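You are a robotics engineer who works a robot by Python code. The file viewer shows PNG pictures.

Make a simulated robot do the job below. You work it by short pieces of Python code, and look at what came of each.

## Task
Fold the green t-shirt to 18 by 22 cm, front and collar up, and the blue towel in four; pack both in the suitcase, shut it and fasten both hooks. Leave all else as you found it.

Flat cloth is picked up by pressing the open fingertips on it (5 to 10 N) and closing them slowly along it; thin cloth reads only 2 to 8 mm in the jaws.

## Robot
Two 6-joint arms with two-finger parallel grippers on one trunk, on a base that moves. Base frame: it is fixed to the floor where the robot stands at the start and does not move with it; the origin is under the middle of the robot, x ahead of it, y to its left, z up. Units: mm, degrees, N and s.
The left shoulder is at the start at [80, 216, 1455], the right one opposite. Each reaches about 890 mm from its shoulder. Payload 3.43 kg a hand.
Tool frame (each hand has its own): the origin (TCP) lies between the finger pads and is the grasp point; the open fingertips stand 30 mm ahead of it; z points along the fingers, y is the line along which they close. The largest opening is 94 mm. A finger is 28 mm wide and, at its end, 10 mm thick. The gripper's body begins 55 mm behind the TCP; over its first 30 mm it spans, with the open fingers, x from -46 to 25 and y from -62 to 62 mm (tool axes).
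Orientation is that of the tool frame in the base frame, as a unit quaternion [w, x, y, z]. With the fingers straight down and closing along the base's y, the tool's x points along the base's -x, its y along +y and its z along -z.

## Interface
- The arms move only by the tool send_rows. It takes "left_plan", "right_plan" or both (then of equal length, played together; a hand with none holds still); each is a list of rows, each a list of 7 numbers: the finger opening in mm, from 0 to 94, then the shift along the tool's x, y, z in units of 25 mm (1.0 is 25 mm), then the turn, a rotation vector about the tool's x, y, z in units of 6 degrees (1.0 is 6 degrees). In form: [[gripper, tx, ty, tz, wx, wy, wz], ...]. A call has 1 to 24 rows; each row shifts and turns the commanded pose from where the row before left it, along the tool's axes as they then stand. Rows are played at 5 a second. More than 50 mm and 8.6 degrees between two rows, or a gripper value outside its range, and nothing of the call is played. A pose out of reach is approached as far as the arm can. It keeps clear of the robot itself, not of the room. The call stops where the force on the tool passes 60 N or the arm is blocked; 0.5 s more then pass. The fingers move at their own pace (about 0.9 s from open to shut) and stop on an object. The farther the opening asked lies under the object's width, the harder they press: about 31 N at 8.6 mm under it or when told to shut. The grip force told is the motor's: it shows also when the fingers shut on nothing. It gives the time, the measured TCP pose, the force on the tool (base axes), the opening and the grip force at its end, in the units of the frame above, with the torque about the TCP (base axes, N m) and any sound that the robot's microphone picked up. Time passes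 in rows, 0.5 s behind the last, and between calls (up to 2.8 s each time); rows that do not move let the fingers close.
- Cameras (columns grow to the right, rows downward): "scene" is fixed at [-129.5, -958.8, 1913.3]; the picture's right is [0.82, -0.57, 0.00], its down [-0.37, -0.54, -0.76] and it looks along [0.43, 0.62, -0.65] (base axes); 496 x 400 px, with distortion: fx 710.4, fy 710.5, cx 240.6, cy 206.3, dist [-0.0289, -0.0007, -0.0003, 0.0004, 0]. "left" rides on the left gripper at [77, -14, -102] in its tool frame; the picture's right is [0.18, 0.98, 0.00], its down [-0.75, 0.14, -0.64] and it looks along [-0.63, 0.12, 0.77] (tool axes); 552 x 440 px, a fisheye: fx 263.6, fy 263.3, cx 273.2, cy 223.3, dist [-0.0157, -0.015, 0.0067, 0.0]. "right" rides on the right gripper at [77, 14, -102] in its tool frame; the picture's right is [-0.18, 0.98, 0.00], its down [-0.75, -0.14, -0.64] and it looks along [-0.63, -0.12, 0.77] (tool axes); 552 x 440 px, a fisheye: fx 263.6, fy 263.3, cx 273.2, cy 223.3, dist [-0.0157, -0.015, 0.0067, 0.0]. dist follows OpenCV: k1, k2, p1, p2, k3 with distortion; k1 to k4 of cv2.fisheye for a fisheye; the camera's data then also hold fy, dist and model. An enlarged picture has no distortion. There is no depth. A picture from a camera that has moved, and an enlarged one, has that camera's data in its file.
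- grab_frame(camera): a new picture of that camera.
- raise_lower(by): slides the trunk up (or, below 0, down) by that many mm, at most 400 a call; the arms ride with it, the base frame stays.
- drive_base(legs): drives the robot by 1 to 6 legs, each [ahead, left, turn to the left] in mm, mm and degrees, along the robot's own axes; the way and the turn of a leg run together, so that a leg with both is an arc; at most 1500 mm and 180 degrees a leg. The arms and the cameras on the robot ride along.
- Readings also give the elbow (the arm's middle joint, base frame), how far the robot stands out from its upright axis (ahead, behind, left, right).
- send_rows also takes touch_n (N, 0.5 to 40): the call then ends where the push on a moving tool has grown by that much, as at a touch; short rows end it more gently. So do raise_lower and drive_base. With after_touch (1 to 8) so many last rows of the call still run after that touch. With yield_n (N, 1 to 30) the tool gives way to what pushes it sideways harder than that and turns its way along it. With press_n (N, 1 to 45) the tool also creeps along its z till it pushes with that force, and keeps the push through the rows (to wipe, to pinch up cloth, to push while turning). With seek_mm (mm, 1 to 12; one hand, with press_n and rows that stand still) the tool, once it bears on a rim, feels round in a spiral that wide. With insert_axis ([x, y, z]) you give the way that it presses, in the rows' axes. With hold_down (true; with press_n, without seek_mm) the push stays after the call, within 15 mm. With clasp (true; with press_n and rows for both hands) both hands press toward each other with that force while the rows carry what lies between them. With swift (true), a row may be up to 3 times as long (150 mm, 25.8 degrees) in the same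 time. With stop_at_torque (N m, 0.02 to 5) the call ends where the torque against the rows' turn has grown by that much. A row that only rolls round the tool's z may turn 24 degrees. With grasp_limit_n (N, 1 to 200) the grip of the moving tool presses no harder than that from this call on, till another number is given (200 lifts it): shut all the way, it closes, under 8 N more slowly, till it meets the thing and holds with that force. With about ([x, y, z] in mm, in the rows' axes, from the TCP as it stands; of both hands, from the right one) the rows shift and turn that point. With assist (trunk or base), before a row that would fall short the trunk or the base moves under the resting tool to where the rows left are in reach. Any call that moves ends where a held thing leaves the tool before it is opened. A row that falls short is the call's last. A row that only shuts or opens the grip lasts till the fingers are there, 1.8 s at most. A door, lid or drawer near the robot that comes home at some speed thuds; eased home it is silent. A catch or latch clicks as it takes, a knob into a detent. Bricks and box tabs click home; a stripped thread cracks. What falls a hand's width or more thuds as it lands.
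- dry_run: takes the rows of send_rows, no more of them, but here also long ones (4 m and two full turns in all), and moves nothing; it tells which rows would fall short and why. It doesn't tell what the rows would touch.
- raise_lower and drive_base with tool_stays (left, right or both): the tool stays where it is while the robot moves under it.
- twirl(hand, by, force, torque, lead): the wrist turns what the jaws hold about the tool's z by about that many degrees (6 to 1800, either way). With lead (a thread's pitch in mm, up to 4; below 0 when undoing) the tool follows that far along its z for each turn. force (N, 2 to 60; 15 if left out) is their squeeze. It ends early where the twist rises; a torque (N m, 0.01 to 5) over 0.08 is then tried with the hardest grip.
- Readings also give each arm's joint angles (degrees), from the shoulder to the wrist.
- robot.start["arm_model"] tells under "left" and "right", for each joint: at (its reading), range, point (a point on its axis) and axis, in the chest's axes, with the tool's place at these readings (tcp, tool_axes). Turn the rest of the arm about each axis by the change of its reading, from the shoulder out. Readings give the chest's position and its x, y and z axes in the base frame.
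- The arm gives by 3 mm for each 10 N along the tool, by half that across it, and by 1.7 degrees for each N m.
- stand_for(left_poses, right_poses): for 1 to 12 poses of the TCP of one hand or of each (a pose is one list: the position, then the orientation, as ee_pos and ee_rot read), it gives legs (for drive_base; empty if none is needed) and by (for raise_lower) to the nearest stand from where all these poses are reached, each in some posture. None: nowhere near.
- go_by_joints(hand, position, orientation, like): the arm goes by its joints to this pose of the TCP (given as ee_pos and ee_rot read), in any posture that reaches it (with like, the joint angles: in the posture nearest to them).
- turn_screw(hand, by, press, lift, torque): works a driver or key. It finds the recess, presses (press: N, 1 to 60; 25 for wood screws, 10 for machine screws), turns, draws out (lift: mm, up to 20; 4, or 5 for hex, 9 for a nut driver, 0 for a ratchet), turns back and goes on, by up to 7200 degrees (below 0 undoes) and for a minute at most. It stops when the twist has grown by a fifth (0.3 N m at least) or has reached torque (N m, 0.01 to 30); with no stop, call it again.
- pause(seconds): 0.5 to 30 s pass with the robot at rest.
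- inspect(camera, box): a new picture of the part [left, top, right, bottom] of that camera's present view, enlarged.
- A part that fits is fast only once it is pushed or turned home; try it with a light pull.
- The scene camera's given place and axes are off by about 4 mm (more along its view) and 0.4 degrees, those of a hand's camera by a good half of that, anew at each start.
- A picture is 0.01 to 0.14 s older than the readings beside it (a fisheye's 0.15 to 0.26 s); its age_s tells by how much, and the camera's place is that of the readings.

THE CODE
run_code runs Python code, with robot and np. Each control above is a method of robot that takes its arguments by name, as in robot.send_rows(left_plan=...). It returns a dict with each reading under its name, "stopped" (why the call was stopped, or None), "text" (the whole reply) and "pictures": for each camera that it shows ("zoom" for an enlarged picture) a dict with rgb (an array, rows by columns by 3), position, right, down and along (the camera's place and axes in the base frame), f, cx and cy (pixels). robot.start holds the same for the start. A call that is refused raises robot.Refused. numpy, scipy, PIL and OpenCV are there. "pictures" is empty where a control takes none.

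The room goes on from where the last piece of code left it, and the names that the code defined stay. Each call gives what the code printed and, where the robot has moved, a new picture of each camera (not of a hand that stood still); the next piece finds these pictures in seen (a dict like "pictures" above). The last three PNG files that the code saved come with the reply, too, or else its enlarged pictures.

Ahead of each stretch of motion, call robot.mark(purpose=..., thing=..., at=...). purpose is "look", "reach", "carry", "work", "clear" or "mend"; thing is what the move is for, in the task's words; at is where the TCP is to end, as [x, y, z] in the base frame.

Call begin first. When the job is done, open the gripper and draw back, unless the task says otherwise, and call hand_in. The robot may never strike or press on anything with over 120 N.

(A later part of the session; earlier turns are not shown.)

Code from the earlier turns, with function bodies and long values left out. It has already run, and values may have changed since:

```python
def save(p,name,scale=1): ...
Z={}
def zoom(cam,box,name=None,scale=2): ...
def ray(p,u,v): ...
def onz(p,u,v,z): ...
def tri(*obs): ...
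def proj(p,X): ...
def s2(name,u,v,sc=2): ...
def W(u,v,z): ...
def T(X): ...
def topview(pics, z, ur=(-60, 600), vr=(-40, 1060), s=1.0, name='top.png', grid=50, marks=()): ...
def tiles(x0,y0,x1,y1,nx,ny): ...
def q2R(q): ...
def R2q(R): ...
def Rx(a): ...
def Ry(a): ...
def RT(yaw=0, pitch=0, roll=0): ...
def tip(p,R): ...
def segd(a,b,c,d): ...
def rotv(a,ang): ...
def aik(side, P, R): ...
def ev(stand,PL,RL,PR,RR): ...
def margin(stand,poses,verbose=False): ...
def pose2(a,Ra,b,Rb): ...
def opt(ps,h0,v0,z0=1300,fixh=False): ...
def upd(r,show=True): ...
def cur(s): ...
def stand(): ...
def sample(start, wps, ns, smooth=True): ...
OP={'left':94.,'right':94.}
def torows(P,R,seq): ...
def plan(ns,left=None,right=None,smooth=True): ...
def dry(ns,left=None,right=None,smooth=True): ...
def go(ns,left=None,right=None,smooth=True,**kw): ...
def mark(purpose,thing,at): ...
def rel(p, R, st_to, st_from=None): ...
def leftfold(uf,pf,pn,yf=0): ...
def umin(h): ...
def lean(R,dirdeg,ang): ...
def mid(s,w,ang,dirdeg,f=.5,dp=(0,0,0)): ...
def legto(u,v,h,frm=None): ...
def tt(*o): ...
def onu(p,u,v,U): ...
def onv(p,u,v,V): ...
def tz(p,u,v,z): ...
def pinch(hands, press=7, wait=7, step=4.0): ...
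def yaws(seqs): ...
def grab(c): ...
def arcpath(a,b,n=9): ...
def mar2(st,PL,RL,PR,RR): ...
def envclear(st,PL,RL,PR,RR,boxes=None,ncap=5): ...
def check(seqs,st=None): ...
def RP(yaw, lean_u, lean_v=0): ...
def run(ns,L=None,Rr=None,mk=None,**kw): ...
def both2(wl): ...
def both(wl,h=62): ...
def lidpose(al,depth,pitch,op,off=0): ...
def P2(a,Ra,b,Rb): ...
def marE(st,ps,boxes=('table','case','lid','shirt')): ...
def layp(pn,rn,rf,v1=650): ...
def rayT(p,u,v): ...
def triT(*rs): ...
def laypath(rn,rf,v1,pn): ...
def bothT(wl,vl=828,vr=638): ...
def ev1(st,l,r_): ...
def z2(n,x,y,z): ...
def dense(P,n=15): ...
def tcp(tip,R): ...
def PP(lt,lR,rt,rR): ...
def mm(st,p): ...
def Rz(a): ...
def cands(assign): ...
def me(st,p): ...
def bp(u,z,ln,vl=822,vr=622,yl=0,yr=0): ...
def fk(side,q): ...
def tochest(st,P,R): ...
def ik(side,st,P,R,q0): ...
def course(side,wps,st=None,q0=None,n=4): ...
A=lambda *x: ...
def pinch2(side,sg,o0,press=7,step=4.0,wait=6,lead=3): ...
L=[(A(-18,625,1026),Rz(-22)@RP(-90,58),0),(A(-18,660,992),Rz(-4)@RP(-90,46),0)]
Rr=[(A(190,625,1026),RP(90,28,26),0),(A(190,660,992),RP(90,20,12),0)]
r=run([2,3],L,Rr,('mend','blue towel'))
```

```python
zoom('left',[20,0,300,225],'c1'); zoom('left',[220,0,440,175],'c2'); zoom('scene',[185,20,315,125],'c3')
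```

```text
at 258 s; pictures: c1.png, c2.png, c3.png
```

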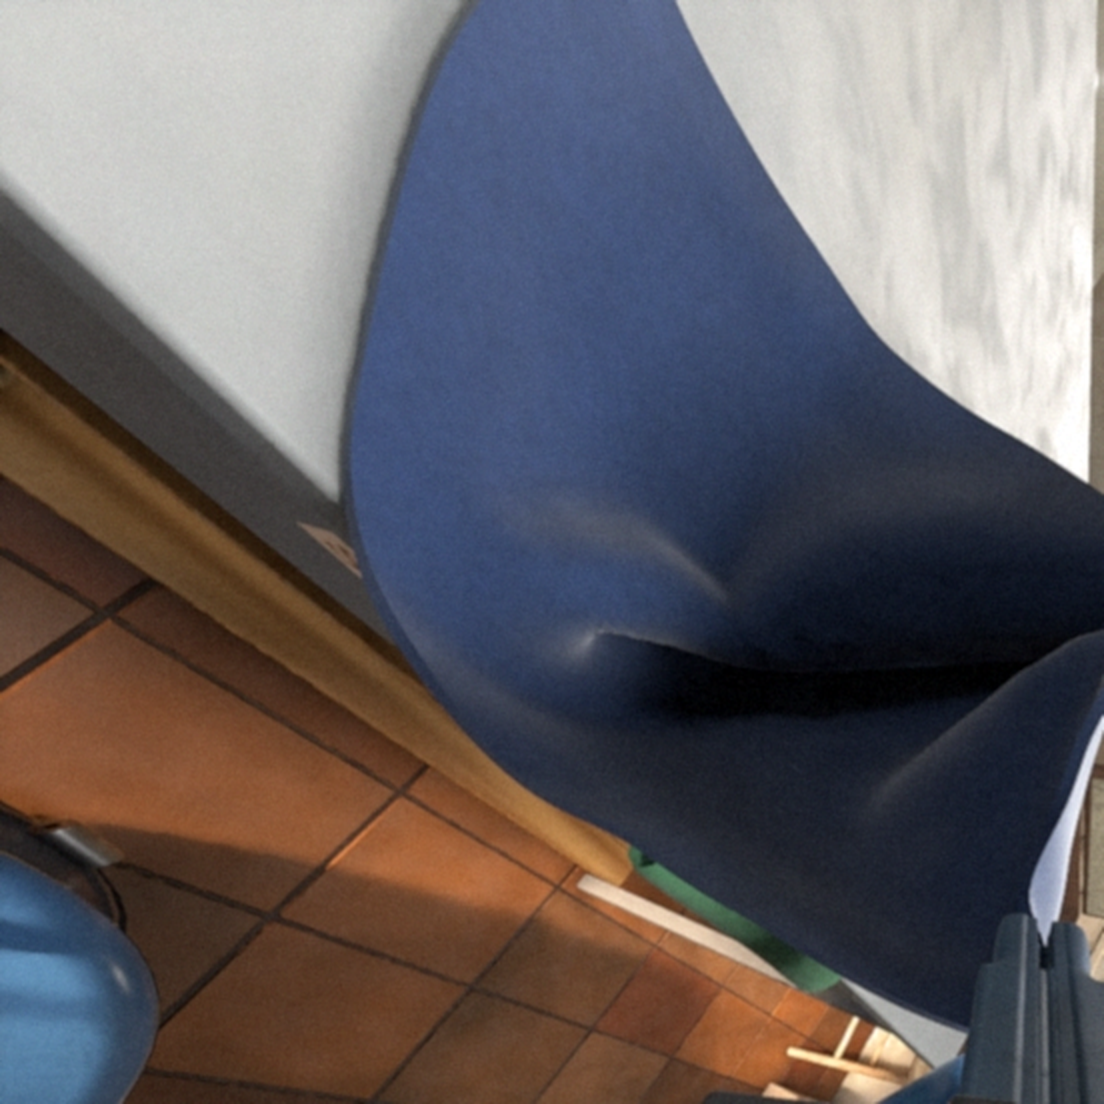

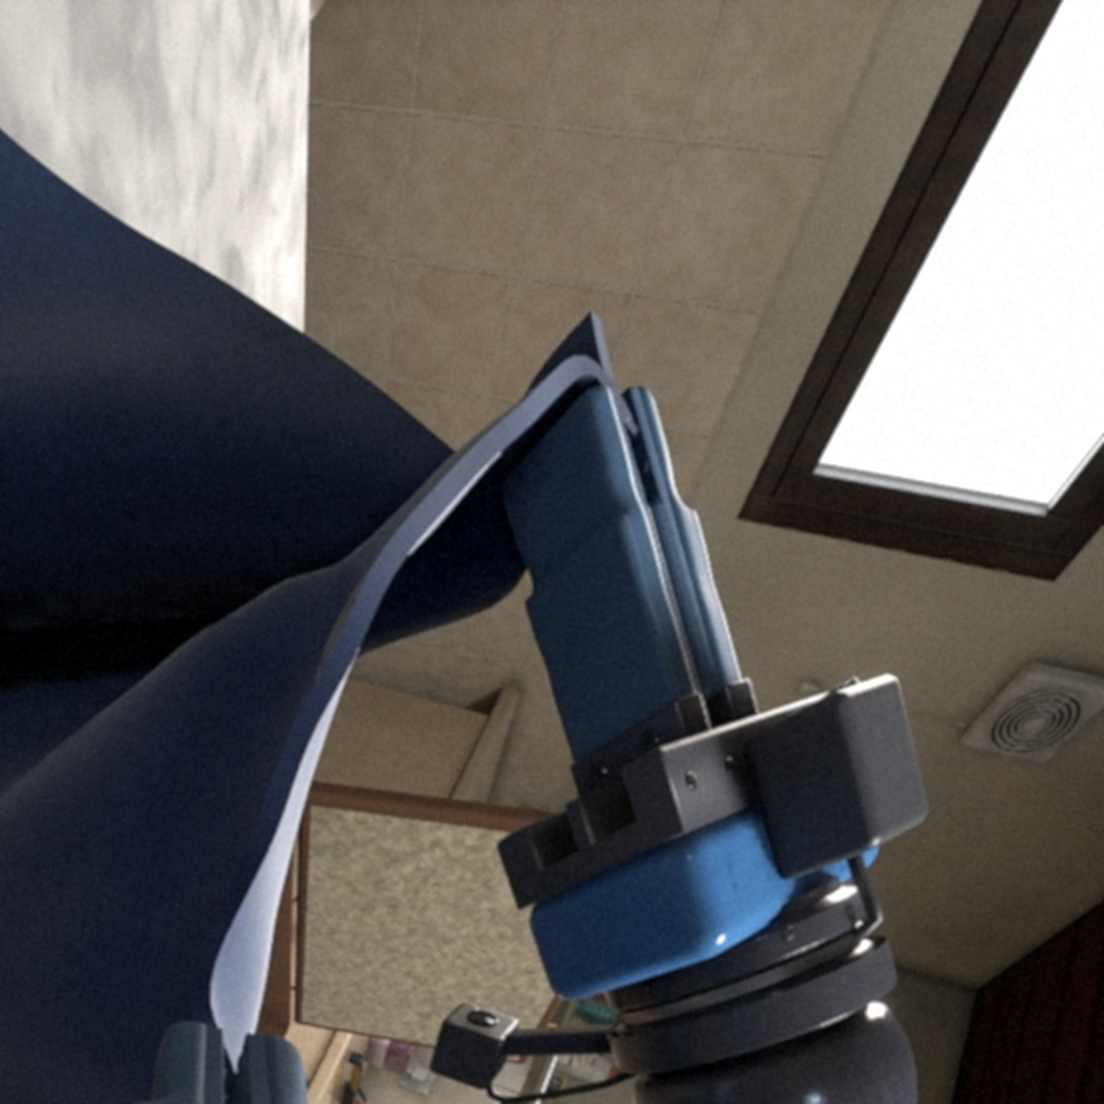

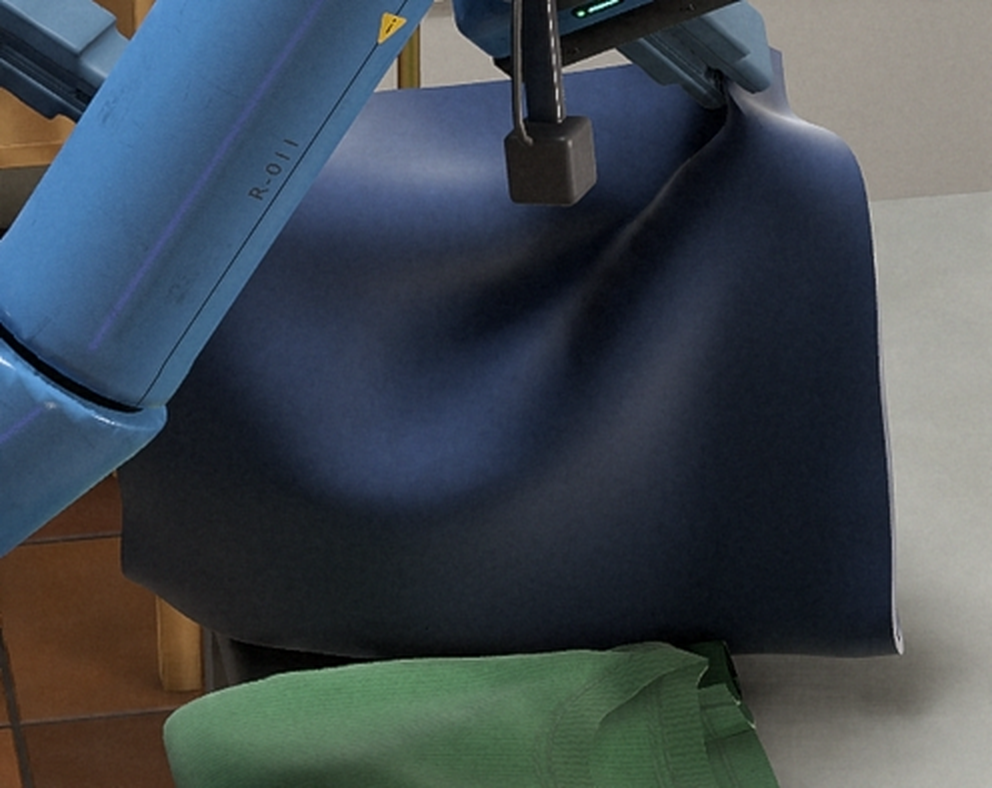

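```python
for x,y in [(345,480),(355,370),(385,240),(420,110),(470,0),(678,0),(770,180),(880,340),(340,500),(0,180)]: print((x,y),z2('c1',x,y,823))
zoom('left',[0,0,440,200],'c2')
topview([Z['c1'],Z['c2']],823,ur=(-100,400),vr=(500,920),s=1.8,name='/tmp/tvl.png',grid=25)
```

```text
(345, 480) [  6.7 674.2 823. ]
(355, 370) [ 30.5 685.6 823. ]
(385, 240) [ 60.9 697.1 823. ]
(420, 110) [ 91.2 707.8 823. ]
(470, 0) [121.8 715.7 823. ]
(678, 0) [195.8 705.6 823. ]
(770, 180) [213.2 673.3 823. ]
(880, 340) [259.  622.6 823. ]
(340, 500) [  1.5 672.4 823. ]
(0, 180) [  1.1 717.4 823. ]
at 258 s; pictures: c2.png, tvl.png
```

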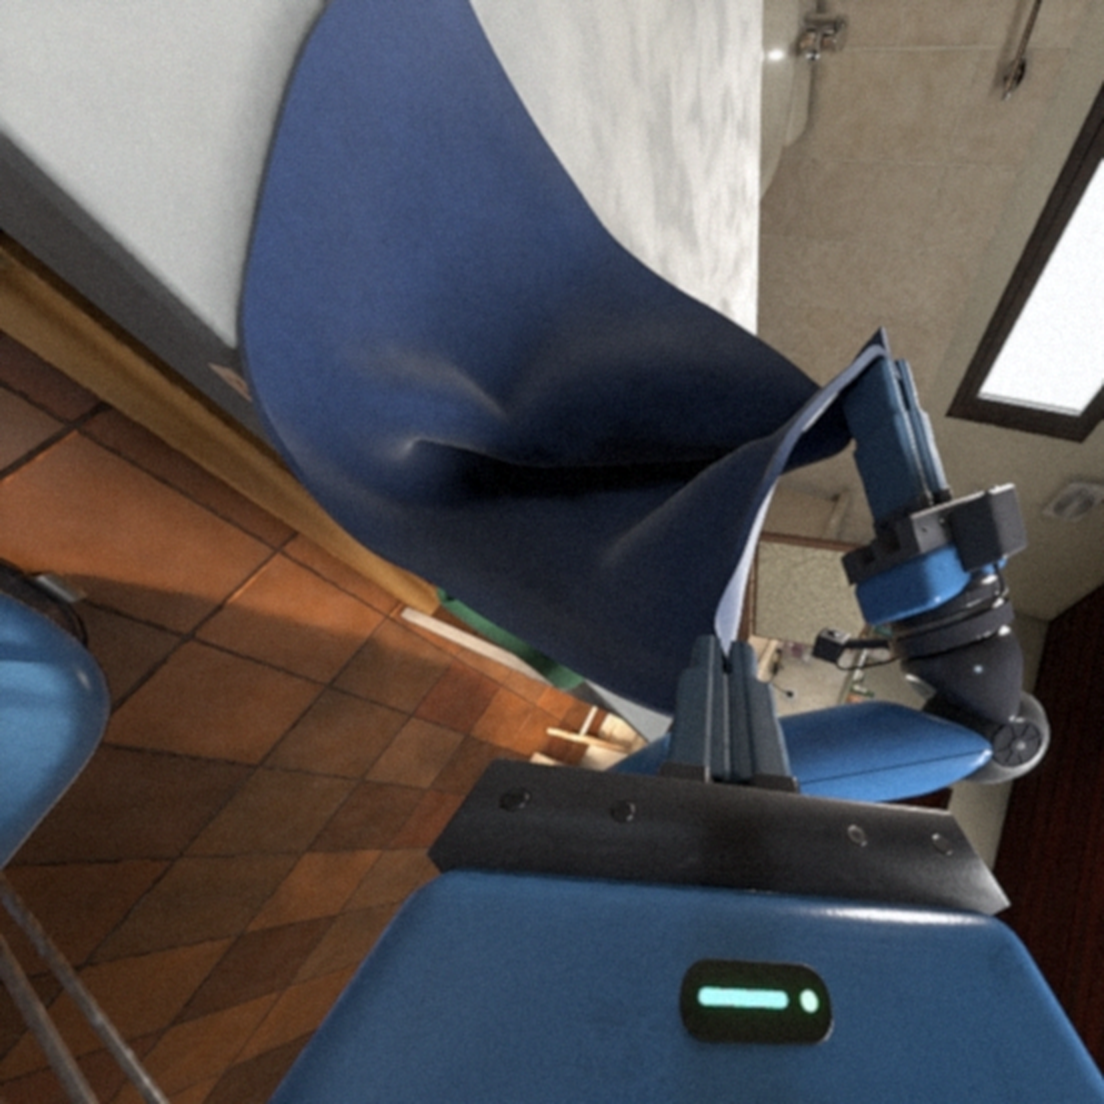

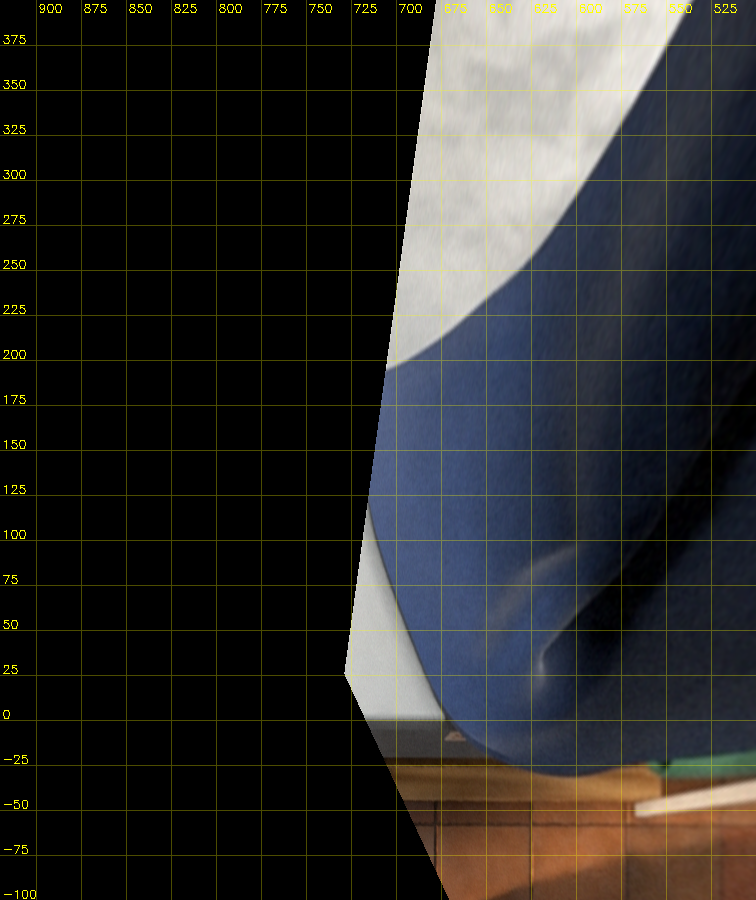

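```python
zoom('left',[0,0,170,170],'c2'); zoom('left',[110,0,230,120],'c3')
for n in ('c1','c2','c3'):
    p=Z[n]; print(n,np.round(T(p['position']),1),p['f'],p['cx'],p['cy'])
zoom('right',[60,0,400,300],'c4')
```

```text
c1 [ -78.7  737.9 1083.9] 241.5 517.7 517.7
c2 [ -78.7  737.9 1083.9] 286.5 614.1 614.1
c3 [ -78.7  737.9 1083.9] 504.8 598.7 763.5
at 258 s; pictures: c2.png, c3.png, c4.png
```

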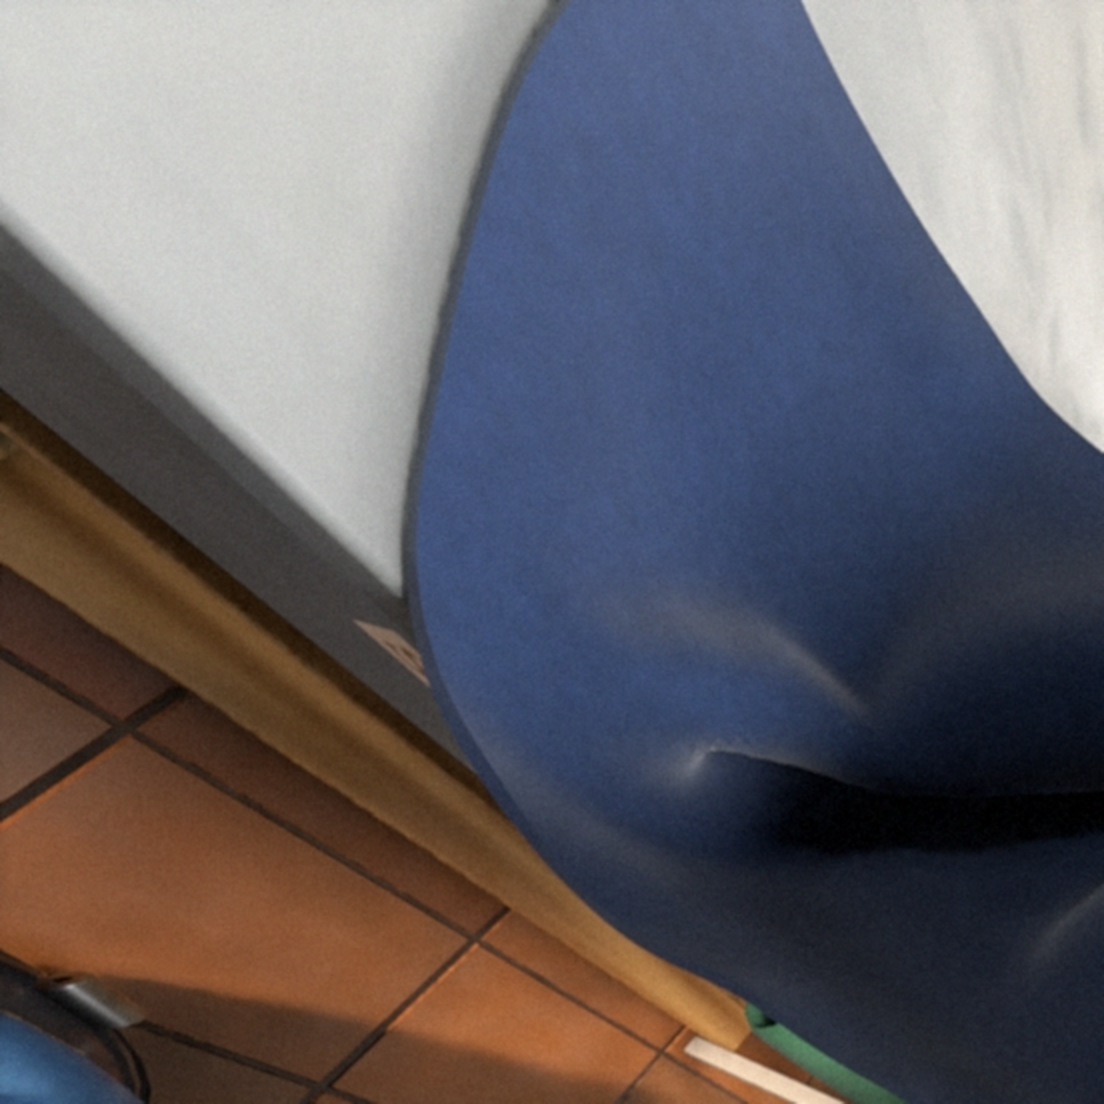

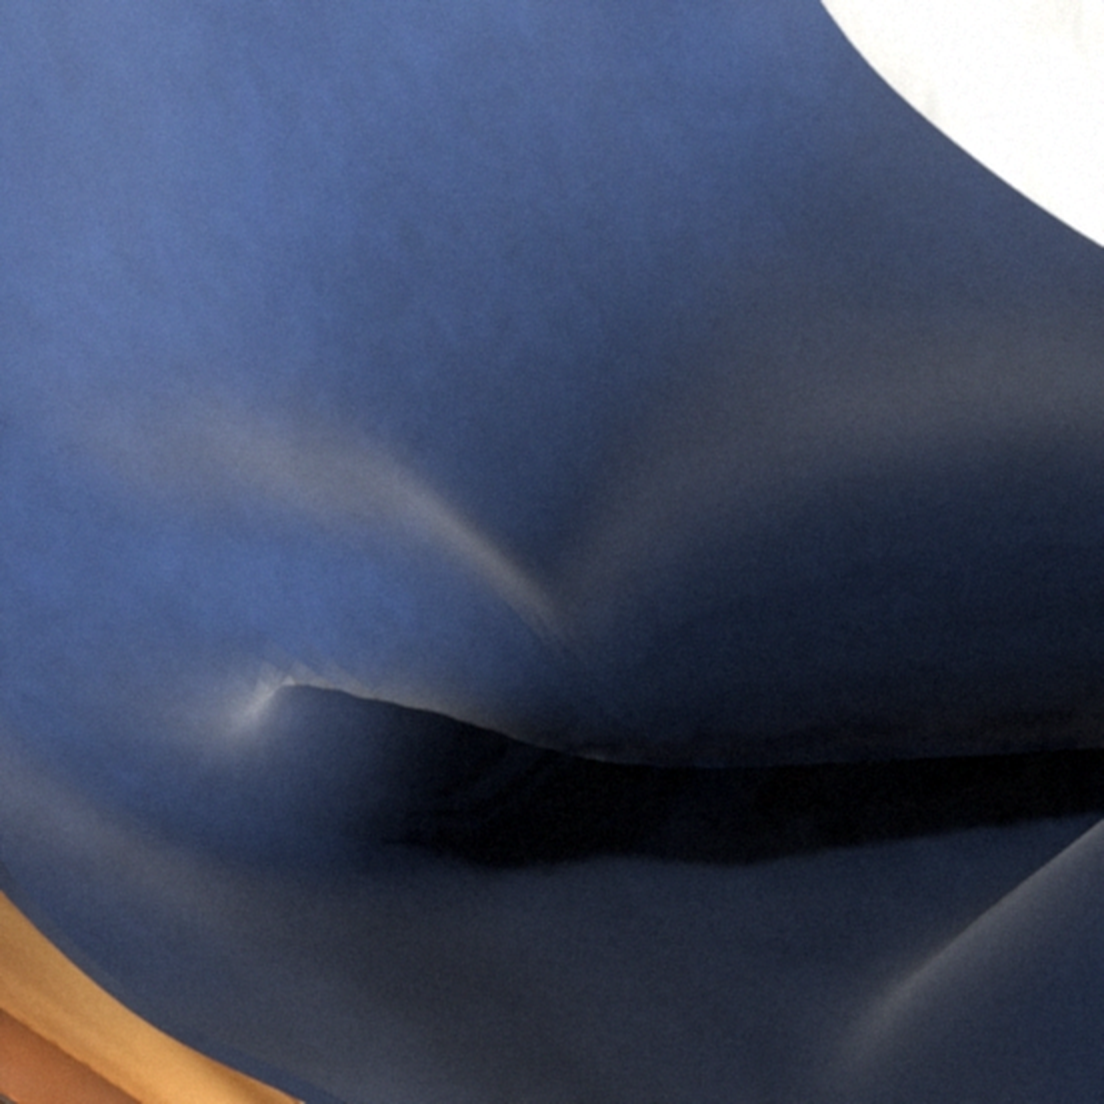

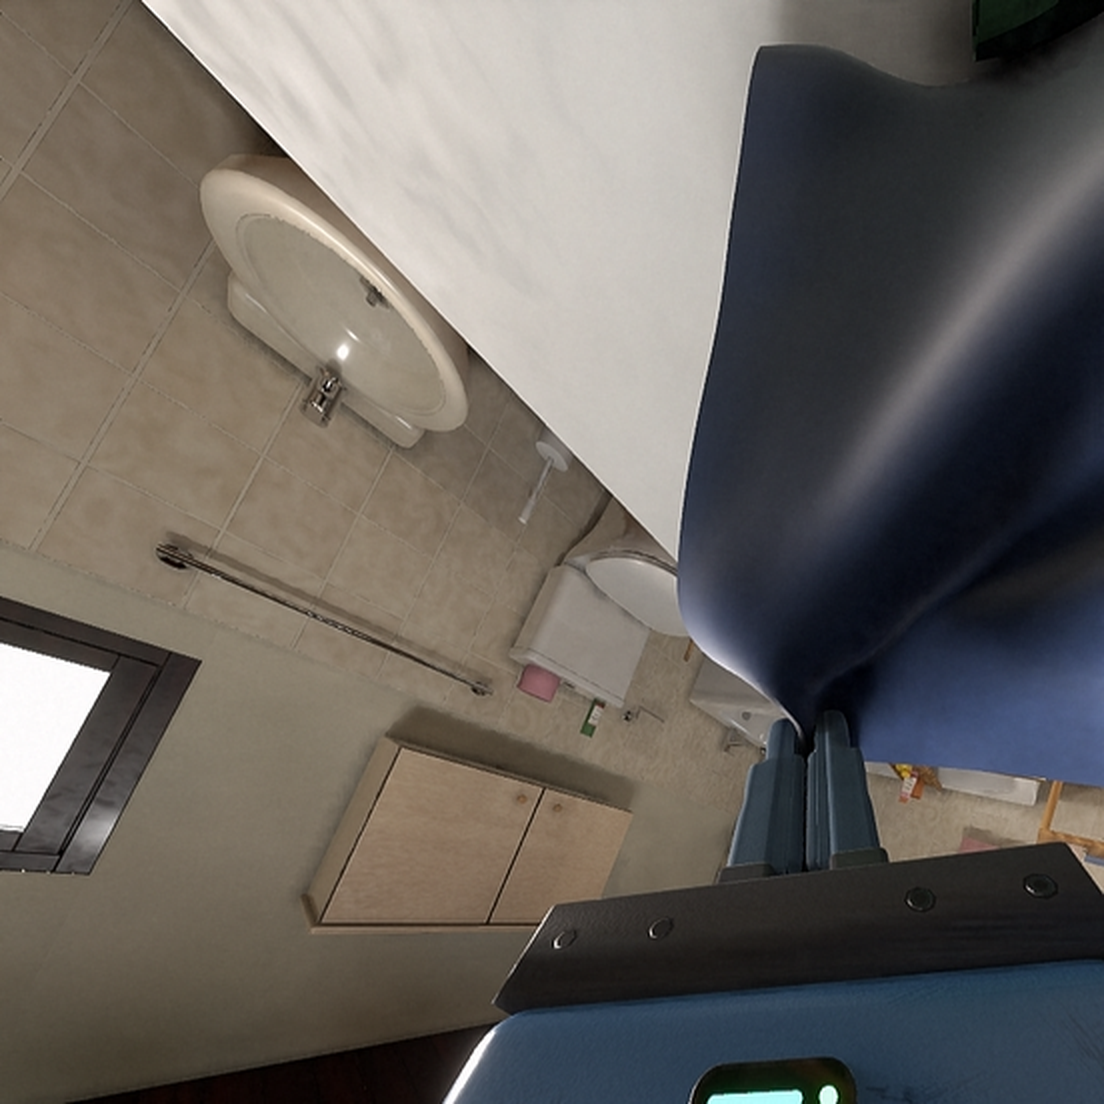

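```python
zoom('left',[315,0,395,80],'c2'); zoom('right',[190,90,320,220],'c3'); zoom('scene',[262,18,312,58],'c4')
```

```text
at 258 s; pictures: c2.png, c3.png, c4.png
```

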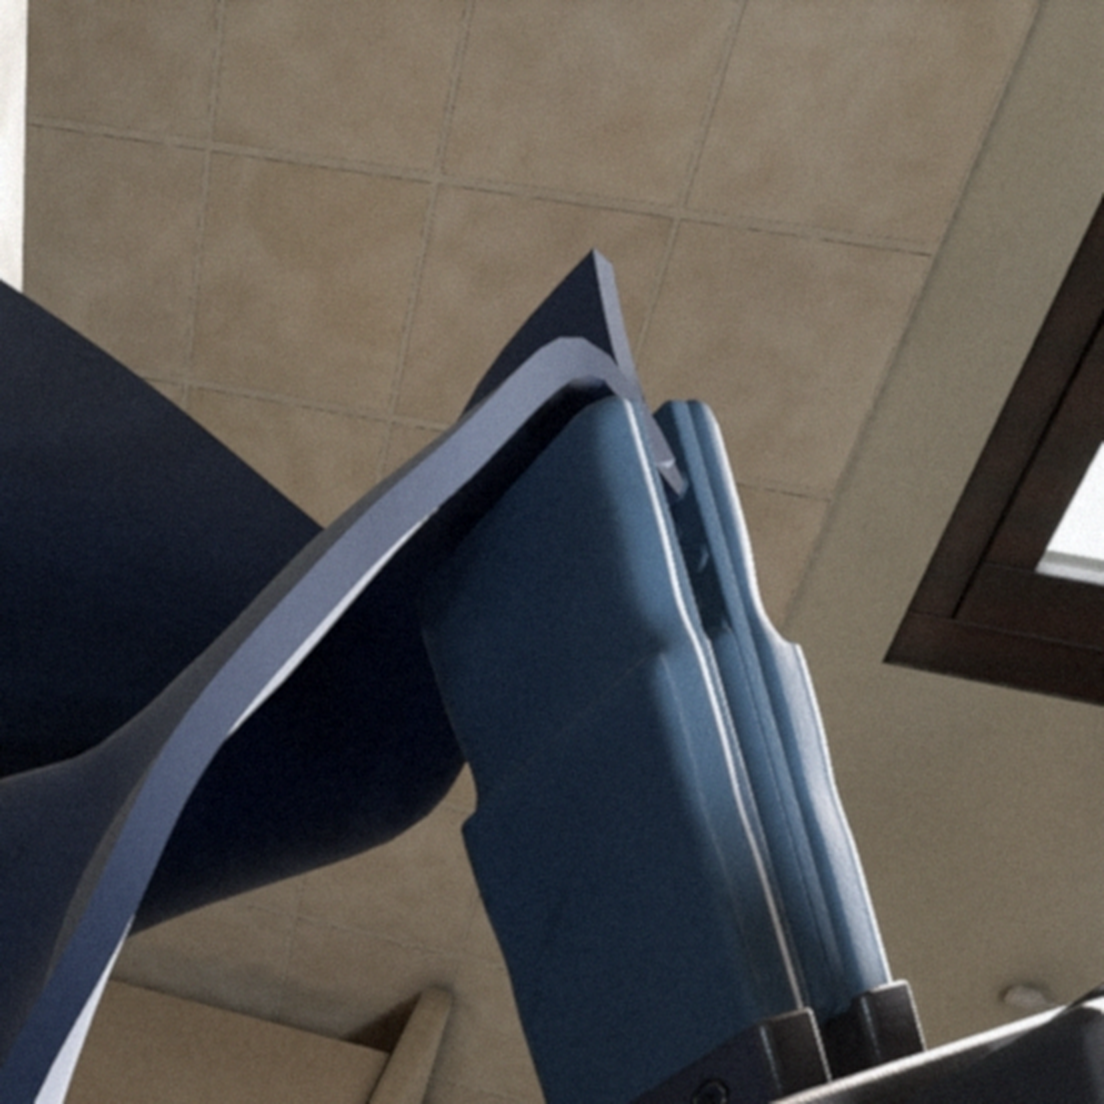

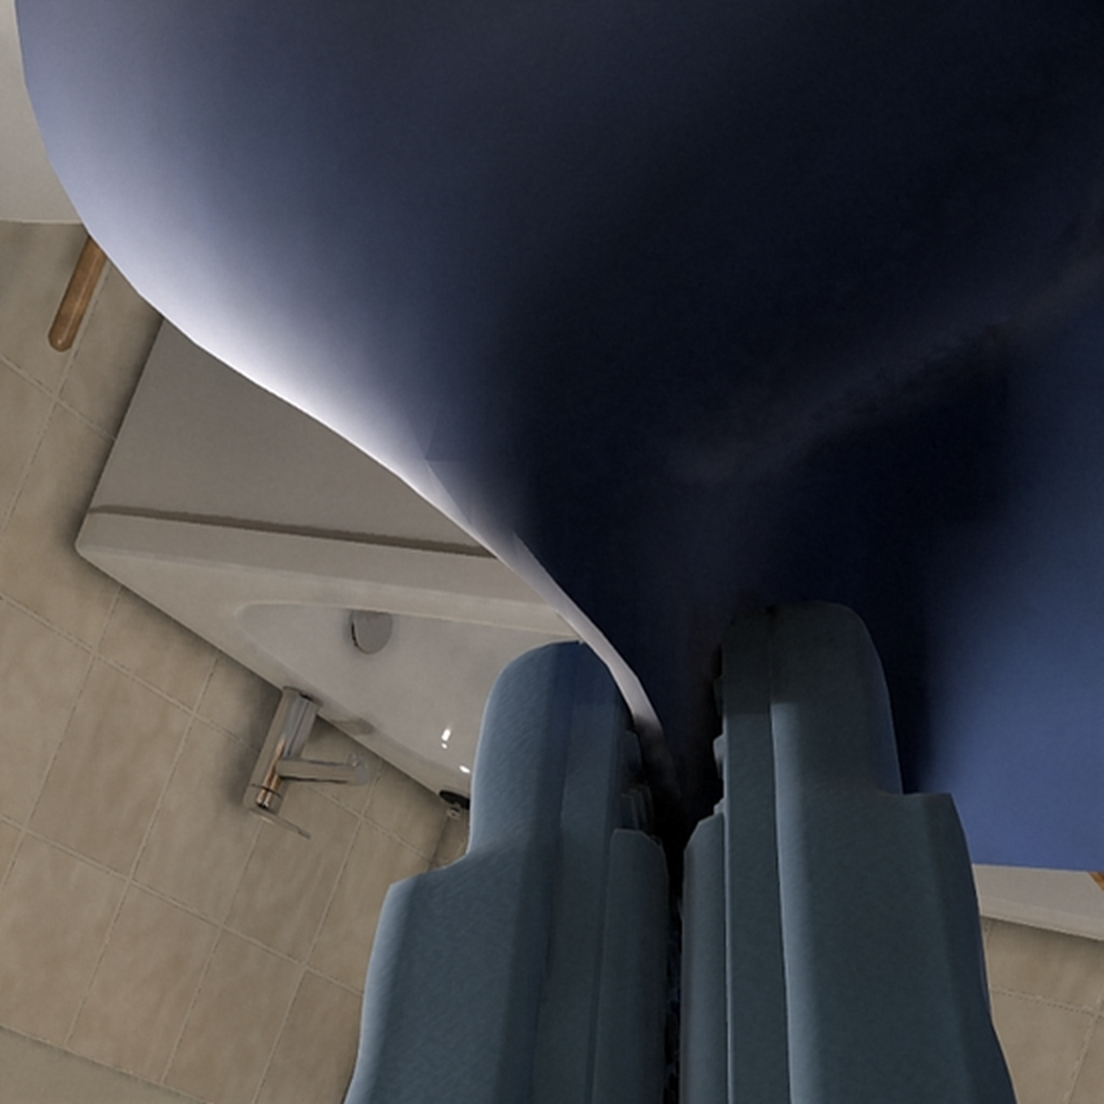

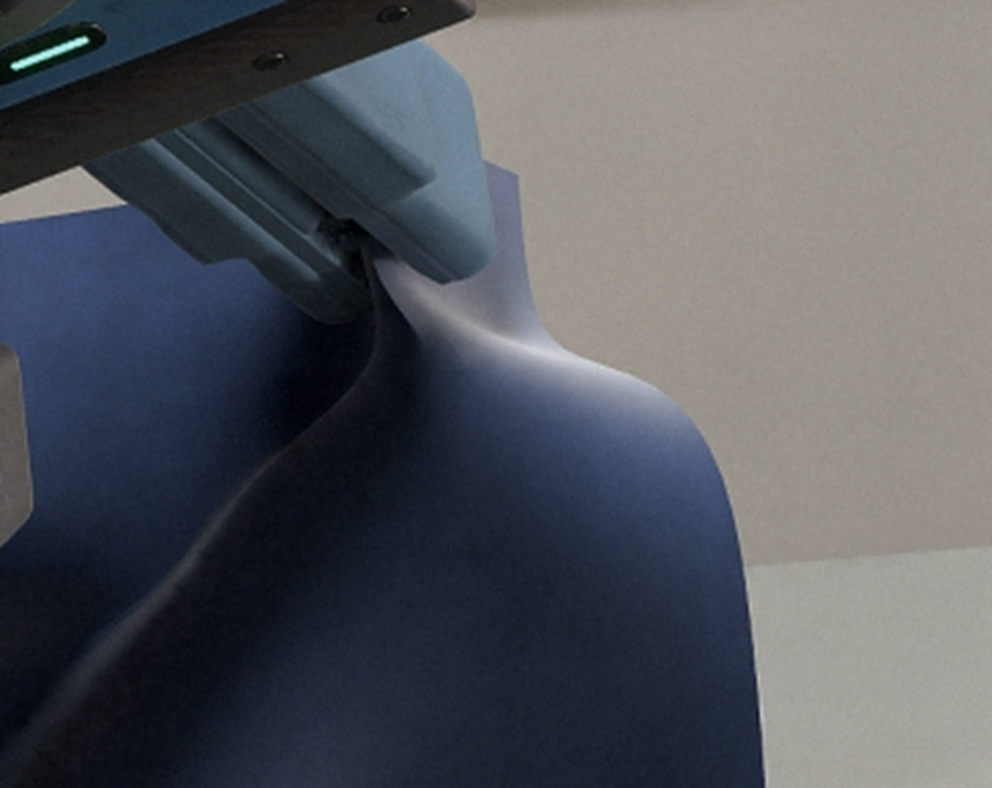

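```python
zoom('right',[150,0,300,150],'c4'); zoom('scene',[275,60,335,115],'c3'); zoom('left',[150,0,380,120],'c2')
```

```text
at 258 s; pictures: c4.png, c3.png, c2.png
```

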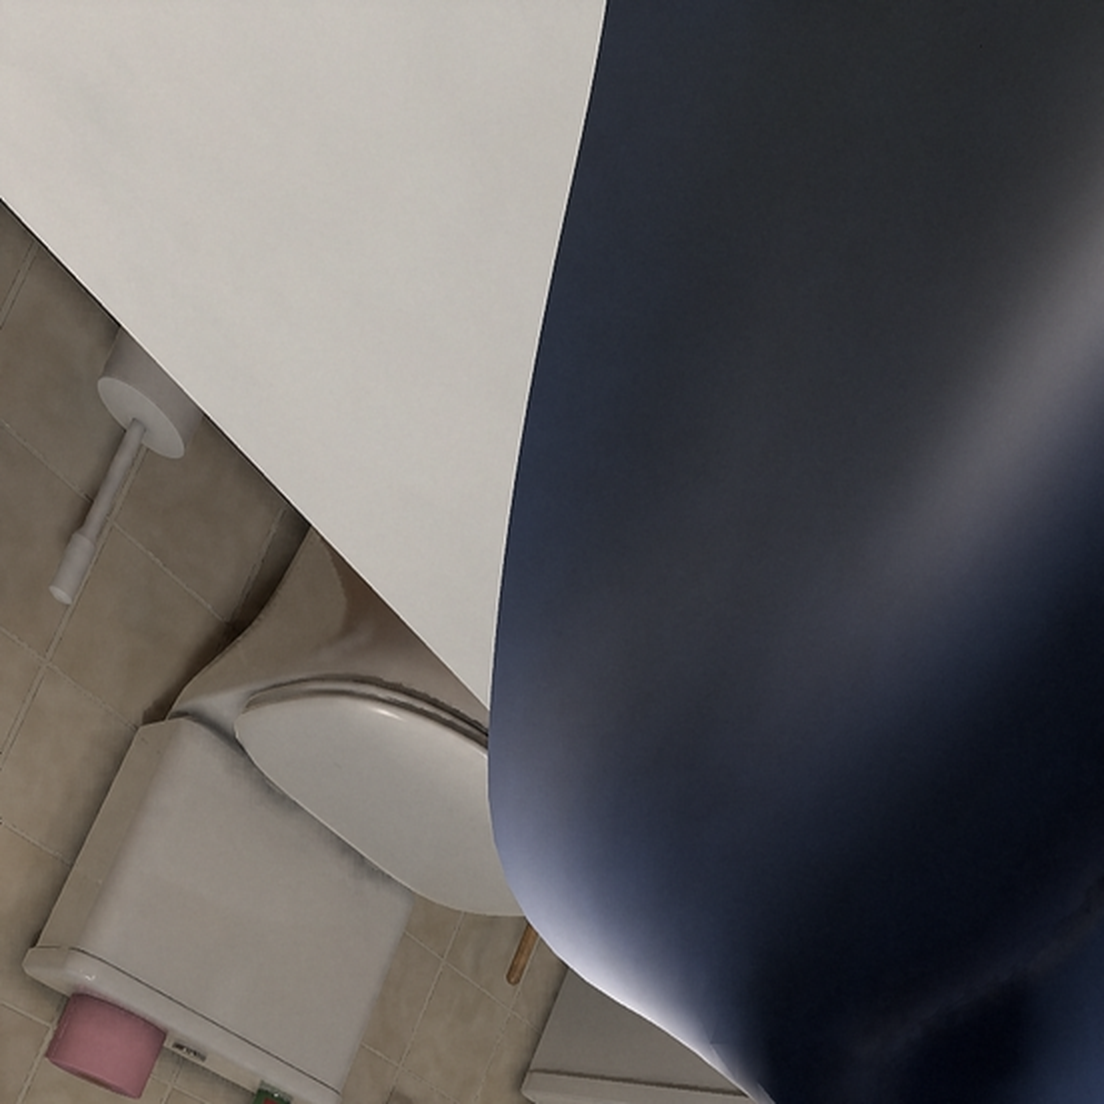

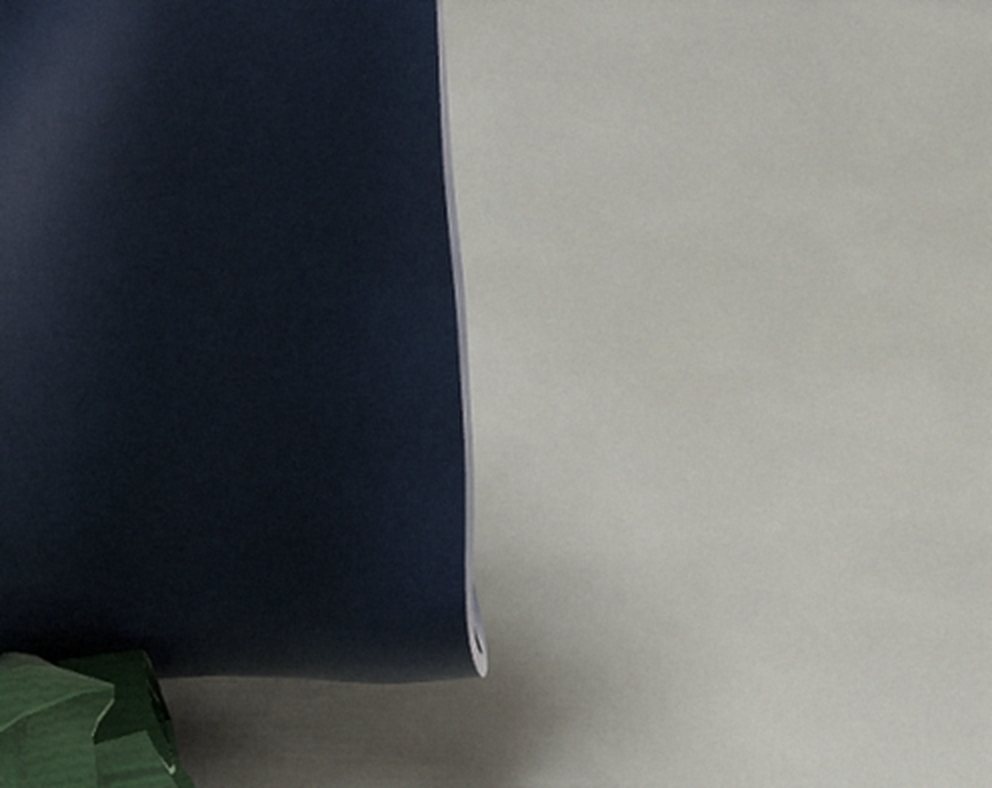

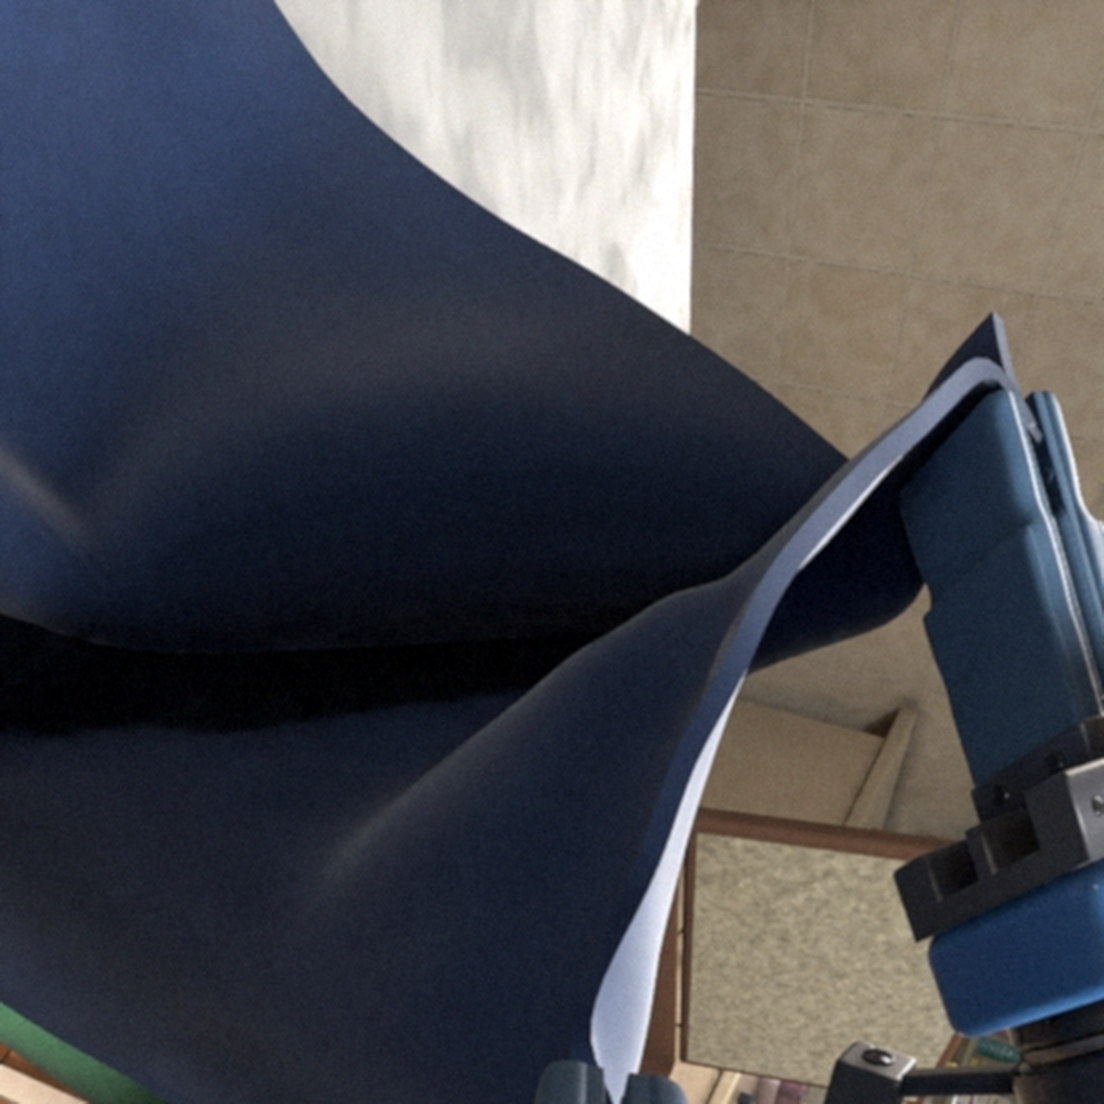

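```python
L=[(A(-20,685,1005),Rz(-26)@RP(-90,66),0),(A(-20,770,940),Rz(-15)@RP(-90,68),0),(A(-18,832,880),Rz(-5)@RP(-90,68),0),(A(-16,850,856),RP(-90,68),0)]
Rr=[(A(190,685,1005),RP(90,24,31),0),(A(190,770,938),RP(90,11,22),0),(A(191,834,868),RP(90,2,12),0),(A(192,848,827),RP(90,0,7),0)]
r=run([3,3,3,2],L,Rr,('mend','blue towel','right'))
def unpinch(side,sg,o1,press=5,step=6.0,o0=6):
    rows=[]; o=o0
    while o<o1:
        o+=step; rows.append([o,0,-sg*step/2/25,0,0,0,0])
    rows+=[[o,0,0,0,0,0,0]]*2
    r=robot.send_rows(**{side+'_plan':rows},press_n=press); OP[side]=float(o); upd(r); return r
if r is not None and not r['stopped']:
    r=unpinch('right',+1,48)
zoom('scene',[180,30,330,130],'tw2');zoom('left',[190,20,370,200],'twl');zoom('right',[150,40,390,240],'twr')
```

```text
L short -211 wp 68 elb 933 | R short -31 wp 105 elb 968 | clear 72 env (43, 'right', 2, 'rail', 11)
stopped: None | t 260.4
  left tip [-16.2 850.1 856.2] z [0.93, -0.0, -0.37] y [0.37, -0.0, 0.93] F [2.1 2.  3.2] op 2.6 gf 31.4
  right tip [191.6 848.7 829.2] z [-0.0, 0.12, -0.99] y [-1.0, -0.0, 0.0] F [-1.2  2.2  4.6] op 5.5 gf 20.9
  stand [-488.5  592.    35.  1297. ]
   {"left joints allow a turn about the tool's z of": [70.0, -270.0], "right joints allow a turn about the tool's z of": [220.0, -110.0]}
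  # left joints allow a turn about the tool's z of: [70.0, -270.0]
  # right joints allow a turn about the tool's z of: [220.0, -110.0]
stopped: None | t 262.3
  left tip [-15.7 850.3 856.2] z [0.93, -0.01, -0.37] y [0.37, -0.0, 0.93] F [1.5 2.2 2.7] op 2.6 gf 30.8
  right tip [212.2 849.  825.9] z [0.0, 0.12, -0.99] y [-1.0, -0.0, -0.0] F [-1.1  1.1  4.1] op 48.2 gf 0.0
  stand [-488.5  592.    35.  1296.9]
   {'left_mean force': [2.3, 1.31, 2.79], 'right_mean force': [-0.43, 2.11, 3.09], "right joints allow a turn about the tool's z of": [220.0, -110.0]}
  # left_mean force: [2.3, 1.31, 2.79]
  # right_mean force: [-0.43, 2.11, 3.09]
  # right joints allow a turn about the tool's z of: [220.0, -110.0]
at 262 s; pictures: scene, right, left, tw2.png, twl.png, twr.png
```

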